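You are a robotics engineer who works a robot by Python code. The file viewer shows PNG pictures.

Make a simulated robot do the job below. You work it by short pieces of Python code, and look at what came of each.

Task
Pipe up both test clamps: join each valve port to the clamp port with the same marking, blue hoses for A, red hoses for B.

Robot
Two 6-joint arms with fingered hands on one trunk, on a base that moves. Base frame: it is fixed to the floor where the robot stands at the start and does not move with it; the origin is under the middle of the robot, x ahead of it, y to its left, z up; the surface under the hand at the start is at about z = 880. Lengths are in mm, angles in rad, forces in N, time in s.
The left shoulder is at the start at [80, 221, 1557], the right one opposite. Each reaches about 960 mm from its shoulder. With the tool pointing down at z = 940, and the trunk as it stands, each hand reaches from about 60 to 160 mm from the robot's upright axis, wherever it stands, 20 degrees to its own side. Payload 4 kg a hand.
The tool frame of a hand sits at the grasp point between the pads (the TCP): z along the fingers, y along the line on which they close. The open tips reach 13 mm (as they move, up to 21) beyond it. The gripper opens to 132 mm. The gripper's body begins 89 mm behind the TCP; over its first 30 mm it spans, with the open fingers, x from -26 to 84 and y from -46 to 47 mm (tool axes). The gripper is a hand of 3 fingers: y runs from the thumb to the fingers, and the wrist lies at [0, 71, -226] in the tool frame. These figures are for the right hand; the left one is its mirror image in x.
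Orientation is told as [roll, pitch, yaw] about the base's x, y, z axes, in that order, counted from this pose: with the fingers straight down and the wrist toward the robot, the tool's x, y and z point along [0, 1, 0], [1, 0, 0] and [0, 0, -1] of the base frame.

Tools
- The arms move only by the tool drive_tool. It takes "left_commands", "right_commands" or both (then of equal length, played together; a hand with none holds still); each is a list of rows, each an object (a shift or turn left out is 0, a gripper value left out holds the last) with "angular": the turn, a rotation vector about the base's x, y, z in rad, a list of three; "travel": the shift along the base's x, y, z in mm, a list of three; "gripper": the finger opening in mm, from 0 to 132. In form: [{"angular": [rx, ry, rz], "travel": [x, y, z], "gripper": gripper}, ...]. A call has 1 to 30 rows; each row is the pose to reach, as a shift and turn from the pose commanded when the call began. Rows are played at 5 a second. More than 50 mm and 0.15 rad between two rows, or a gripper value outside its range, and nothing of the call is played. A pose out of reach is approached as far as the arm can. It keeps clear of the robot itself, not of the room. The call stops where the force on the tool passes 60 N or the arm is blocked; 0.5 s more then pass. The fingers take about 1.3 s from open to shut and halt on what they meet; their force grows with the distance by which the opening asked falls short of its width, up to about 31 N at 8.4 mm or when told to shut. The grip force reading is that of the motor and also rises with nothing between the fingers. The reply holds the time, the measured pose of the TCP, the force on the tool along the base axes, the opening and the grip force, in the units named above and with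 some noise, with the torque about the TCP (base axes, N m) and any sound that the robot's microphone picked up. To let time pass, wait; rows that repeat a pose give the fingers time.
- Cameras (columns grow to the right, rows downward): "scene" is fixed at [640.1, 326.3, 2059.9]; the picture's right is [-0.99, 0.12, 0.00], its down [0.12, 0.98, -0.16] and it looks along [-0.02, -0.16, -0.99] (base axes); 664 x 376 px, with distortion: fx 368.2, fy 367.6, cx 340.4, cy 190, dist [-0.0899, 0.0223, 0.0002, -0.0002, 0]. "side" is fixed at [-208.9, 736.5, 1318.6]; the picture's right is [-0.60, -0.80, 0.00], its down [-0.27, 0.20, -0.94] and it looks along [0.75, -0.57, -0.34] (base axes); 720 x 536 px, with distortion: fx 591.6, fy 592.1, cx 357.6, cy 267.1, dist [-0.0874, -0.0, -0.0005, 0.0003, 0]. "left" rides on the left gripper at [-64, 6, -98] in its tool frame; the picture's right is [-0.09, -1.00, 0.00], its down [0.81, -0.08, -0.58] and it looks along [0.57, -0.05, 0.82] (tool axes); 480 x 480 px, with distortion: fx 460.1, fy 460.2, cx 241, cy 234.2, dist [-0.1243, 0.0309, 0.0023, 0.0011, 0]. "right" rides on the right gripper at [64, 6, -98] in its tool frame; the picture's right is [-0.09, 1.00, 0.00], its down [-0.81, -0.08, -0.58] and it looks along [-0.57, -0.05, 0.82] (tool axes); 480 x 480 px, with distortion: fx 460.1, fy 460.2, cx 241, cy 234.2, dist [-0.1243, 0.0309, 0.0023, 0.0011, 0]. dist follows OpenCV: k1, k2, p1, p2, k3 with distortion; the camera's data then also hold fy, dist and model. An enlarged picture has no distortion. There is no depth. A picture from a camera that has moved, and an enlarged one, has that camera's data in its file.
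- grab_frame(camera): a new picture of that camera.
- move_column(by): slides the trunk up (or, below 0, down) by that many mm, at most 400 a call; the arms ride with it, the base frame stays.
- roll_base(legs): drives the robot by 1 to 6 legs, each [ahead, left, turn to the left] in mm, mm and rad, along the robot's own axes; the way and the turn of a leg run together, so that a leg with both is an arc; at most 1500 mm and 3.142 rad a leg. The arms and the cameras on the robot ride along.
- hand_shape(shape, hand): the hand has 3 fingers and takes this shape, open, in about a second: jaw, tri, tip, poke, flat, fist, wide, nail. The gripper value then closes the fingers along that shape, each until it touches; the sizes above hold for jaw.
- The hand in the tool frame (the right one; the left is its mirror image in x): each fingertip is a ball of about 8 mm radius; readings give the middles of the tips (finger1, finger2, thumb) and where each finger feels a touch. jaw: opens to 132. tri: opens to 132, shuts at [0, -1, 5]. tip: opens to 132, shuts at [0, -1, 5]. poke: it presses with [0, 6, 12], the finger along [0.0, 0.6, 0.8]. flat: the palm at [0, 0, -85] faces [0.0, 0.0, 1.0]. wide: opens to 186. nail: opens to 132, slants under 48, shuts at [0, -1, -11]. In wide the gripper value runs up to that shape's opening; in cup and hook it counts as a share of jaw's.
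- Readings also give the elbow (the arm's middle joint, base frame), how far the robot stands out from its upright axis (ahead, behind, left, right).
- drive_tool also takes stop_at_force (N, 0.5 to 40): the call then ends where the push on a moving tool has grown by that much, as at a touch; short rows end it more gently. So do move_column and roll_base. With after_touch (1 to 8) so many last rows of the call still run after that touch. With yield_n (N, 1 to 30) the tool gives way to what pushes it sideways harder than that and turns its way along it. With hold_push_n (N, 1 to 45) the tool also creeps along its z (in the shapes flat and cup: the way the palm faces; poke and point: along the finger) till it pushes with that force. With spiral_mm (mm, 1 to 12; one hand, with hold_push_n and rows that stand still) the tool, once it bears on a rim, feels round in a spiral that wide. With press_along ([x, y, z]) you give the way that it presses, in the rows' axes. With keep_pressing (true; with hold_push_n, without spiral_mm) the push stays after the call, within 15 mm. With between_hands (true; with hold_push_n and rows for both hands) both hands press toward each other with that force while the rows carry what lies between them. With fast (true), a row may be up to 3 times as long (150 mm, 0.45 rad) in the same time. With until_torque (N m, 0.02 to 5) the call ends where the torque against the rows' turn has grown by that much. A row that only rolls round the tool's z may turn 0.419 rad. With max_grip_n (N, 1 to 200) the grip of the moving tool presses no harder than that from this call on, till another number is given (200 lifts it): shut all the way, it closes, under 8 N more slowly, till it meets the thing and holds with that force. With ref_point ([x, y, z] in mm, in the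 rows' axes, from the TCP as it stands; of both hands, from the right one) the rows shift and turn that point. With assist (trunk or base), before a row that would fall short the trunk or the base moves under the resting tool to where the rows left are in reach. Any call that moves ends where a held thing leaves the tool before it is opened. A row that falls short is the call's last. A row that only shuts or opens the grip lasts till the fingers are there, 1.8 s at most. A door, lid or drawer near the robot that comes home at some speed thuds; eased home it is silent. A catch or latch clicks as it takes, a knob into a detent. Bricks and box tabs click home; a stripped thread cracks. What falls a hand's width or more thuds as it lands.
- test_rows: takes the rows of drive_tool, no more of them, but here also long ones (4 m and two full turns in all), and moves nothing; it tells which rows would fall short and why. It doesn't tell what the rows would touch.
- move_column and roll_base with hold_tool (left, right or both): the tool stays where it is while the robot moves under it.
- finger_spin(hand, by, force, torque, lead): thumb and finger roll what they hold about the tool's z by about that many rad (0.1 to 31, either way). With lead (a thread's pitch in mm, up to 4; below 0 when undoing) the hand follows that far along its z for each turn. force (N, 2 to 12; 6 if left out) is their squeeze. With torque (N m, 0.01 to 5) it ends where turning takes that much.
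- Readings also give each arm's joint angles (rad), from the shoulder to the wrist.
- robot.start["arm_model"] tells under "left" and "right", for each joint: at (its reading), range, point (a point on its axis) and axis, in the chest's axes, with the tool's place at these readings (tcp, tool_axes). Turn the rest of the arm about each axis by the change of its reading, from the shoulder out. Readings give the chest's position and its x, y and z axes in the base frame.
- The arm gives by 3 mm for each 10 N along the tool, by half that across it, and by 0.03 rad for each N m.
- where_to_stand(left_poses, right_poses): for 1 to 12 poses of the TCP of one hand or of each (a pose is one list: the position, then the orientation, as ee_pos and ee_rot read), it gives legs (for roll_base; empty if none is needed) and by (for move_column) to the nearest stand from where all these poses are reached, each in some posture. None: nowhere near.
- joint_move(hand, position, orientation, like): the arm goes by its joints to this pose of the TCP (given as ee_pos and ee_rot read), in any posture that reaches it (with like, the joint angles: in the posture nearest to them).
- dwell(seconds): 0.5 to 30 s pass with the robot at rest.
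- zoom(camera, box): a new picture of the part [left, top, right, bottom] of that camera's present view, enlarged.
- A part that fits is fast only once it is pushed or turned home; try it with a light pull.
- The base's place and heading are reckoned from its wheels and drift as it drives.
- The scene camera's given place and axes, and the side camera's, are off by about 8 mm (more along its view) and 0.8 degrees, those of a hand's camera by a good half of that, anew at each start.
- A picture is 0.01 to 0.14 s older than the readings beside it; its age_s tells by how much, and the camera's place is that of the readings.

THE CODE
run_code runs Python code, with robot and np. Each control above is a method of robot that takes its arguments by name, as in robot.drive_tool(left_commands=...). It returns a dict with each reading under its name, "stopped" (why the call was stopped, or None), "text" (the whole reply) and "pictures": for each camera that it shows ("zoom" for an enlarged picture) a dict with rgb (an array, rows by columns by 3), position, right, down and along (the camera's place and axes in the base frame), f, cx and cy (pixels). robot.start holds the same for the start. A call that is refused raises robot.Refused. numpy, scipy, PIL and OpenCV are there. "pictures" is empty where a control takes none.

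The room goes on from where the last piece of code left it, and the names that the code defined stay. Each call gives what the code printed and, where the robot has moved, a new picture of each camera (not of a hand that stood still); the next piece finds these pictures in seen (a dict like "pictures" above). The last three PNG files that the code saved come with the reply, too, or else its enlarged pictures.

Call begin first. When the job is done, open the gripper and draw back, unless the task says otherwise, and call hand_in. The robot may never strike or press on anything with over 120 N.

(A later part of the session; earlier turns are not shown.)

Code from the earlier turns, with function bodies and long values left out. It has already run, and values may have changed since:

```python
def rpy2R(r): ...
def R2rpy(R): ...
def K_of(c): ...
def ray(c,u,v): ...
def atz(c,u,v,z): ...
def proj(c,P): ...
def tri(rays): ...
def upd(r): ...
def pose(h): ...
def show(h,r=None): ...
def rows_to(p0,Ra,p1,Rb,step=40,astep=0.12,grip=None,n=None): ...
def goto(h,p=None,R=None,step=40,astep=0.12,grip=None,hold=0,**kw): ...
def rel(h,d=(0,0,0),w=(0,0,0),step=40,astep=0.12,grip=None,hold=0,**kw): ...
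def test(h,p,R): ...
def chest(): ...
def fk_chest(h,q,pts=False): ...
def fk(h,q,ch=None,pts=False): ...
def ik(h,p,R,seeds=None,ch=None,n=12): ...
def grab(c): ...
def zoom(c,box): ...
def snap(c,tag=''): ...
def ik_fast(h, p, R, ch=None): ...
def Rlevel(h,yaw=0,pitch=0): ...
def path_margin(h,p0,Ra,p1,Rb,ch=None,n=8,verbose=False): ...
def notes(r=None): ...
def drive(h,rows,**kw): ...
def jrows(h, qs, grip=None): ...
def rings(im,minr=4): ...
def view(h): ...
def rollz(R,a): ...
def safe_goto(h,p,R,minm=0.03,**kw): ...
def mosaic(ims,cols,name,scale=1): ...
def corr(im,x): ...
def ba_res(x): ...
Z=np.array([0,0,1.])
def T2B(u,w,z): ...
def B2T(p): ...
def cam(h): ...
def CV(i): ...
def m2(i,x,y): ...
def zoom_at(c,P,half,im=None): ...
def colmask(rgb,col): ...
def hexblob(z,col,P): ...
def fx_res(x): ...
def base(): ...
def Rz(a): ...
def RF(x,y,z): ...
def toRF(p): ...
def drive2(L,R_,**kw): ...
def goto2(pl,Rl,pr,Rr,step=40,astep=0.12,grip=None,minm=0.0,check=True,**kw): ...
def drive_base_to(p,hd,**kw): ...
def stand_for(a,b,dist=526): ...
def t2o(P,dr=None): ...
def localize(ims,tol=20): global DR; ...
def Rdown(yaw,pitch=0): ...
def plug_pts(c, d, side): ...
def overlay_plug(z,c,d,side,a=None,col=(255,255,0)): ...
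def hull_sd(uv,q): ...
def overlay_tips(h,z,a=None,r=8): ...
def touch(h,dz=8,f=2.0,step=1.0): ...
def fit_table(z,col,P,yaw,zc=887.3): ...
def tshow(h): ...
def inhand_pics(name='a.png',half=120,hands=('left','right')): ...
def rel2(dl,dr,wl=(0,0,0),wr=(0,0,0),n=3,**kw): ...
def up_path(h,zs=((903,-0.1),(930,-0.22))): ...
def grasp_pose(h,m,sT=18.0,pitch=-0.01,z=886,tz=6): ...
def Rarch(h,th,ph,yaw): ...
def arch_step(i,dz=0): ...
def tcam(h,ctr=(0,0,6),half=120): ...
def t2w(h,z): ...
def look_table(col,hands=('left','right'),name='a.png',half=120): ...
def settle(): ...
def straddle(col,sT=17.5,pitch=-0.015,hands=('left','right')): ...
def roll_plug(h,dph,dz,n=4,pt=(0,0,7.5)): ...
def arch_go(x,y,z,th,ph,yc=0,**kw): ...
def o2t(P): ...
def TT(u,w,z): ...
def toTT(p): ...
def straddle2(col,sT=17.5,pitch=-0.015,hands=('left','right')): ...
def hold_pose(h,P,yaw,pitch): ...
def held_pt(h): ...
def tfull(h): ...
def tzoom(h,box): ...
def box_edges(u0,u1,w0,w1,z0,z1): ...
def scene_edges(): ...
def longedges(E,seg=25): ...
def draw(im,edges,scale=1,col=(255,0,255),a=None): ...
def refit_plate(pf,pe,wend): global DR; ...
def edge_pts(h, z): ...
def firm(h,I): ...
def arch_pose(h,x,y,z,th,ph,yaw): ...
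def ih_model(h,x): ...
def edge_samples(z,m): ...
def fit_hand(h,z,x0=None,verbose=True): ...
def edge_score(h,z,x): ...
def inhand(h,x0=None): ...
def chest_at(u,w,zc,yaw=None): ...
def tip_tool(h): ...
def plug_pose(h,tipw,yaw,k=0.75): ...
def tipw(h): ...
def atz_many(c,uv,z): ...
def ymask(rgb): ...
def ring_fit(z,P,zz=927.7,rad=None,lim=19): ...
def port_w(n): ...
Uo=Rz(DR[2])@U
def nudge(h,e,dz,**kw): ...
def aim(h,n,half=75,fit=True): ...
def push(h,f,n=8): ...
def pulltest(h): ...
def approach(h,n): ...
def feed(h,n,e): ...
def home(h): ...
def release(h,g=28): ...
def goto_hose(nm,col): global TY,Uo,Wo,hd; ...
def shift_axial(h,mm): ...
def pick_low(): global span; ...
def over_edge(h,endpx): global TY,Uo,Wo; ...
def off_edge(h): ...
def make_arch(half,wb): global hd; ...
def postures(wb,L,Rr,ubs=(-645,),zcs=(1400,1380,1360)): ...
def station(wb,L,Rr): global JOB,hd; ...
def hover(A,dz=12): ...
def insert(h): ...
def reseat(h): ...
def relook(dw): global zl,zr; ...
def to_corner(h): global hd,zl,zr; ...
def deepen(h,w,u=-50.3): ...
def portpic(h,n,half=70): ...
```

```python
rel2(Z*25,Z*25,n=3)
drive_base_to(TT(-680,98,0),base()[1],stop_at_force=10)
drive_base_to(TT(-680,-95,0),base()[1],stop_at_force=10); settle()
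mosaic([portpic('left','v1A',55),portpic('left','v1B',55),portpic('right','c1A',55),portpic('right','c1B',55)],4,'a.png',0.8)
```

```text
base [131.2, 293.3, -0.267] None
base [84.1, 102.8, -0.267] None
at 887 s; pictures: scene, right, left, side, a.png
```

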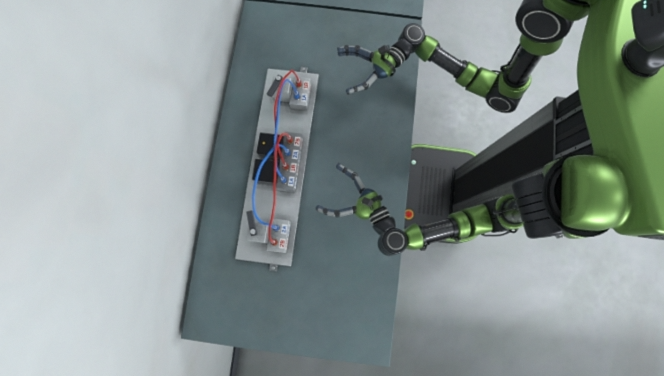

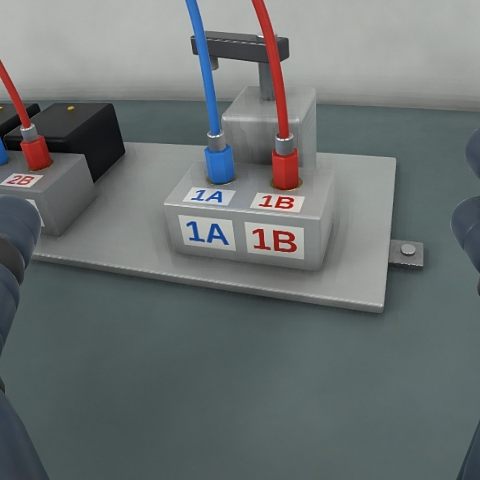

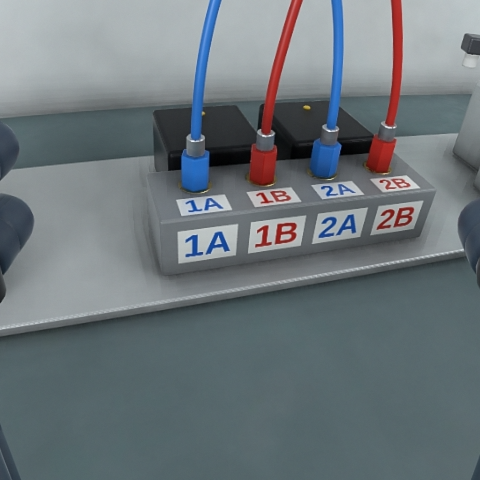

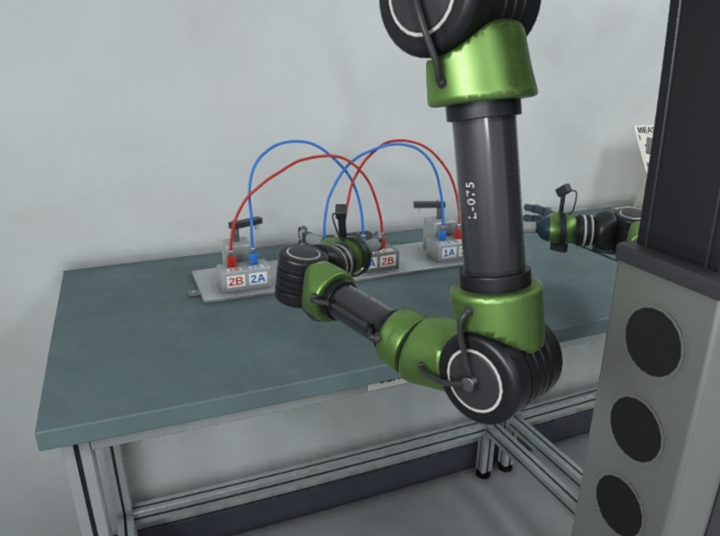

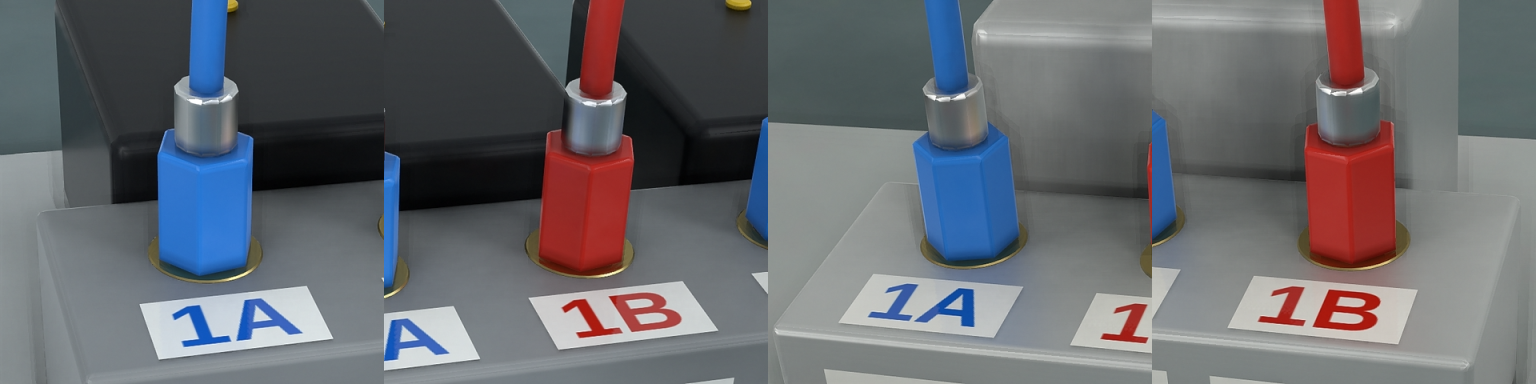

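```python
drive_base_to(TT(-860,-130,0),base()[1],stop_at_force=10)
r=upd(robot.move_column(by=150)); r=upd(robot.dwell(seconds=5)); print(r['text'][-600:])
z=robot.zoom(camera='side',box=[190,110,500,320])['pictures']['zoom']['rgb']
mosaic([z],1,'a.png',1.5)
```

```text
base [-101.7, 116.7, -0.272] None
orce: [0.5, 0.2, -0.8]
right_mean force: [-0.04, 0.01, 0.01]
right_wrist_torque: [0.03, 0.01, 0.04]
right_finger_gap: 119.9
right_grip_force: 0.1
right_shape: jaw
right_fingertips: [[12.0, 67.9, 5.6], [-12.1, 68.3, 4.8], [0.1, -68.3, 3.9]]
right_joint angles: [0.407, -0.29, 0.0, 2.0, 1.531, -1.419, 0.175]
right_elbow: [-139.0, -72.8, 1159.2]
trunk travel left (down, up): [-785.0, 55.0]
robot x, y, heading: [-101.4, 116.7, -0.272]
stands out: [563.0, 290.0, 374.0, 386.0]
chest position: [-99.4, 116.3, 1530.0]
chest axes: [[0.9635, -0.2678, -0.001], [0.2678, 0.9635, 0.0], [0.0009, -0.0003, 1.0]]
at 898 s; pictures: scene, right, left, side, a.png
```

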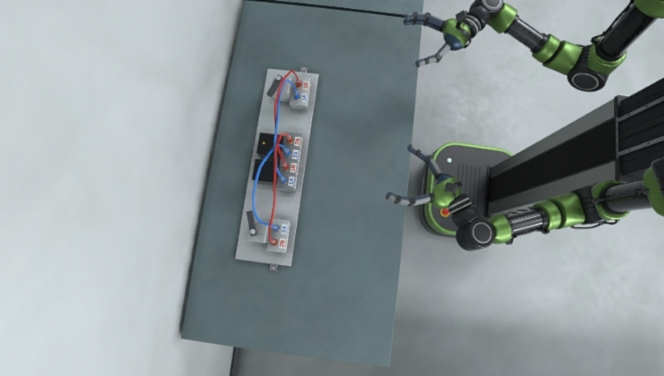

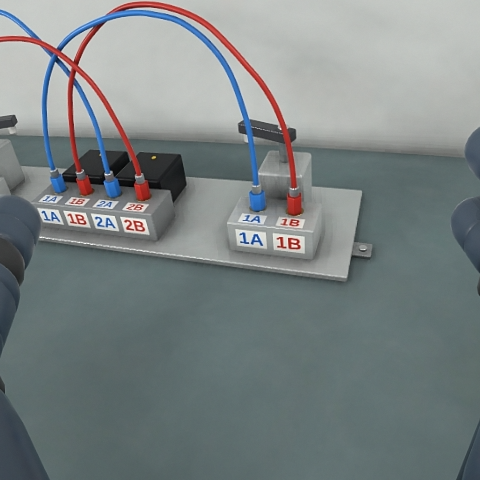

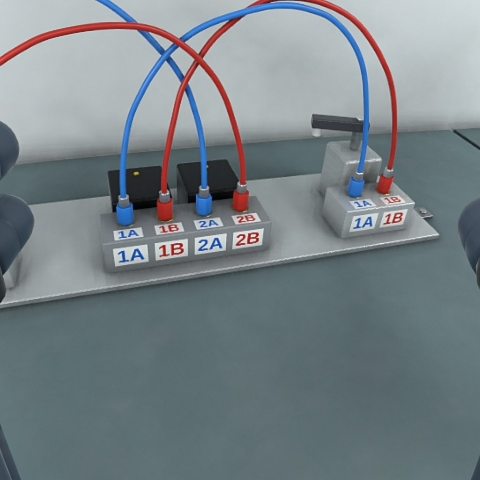

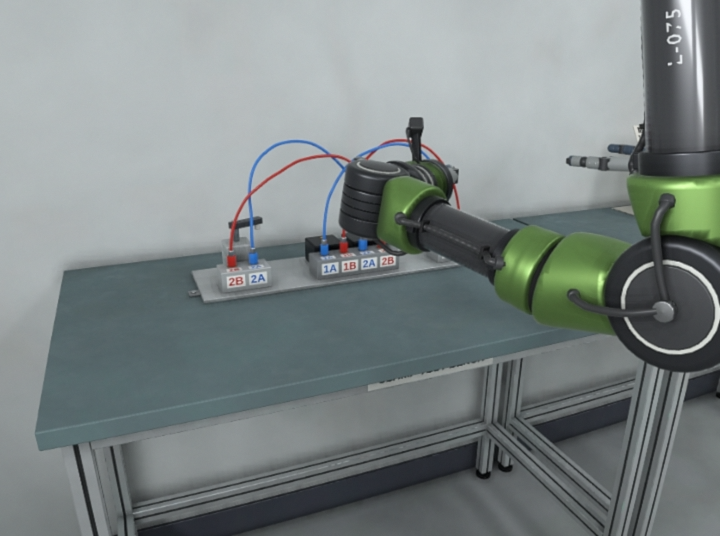

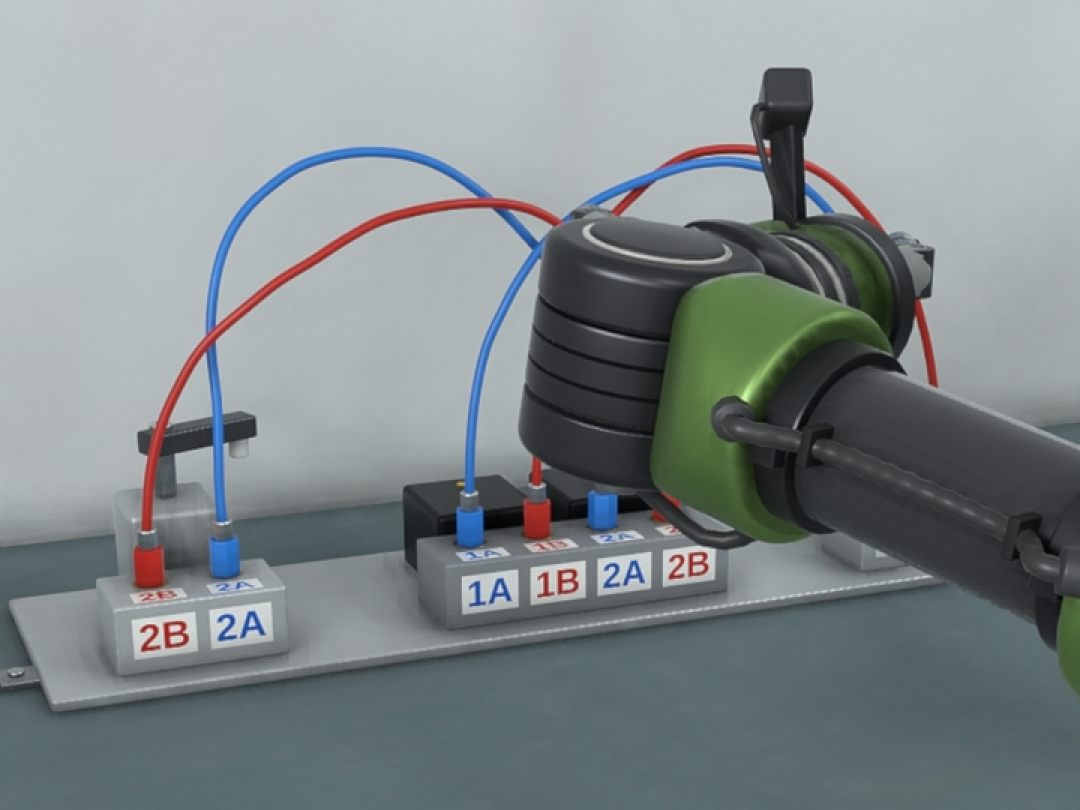

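Request:
hand_in()

```text
Handed in.
```

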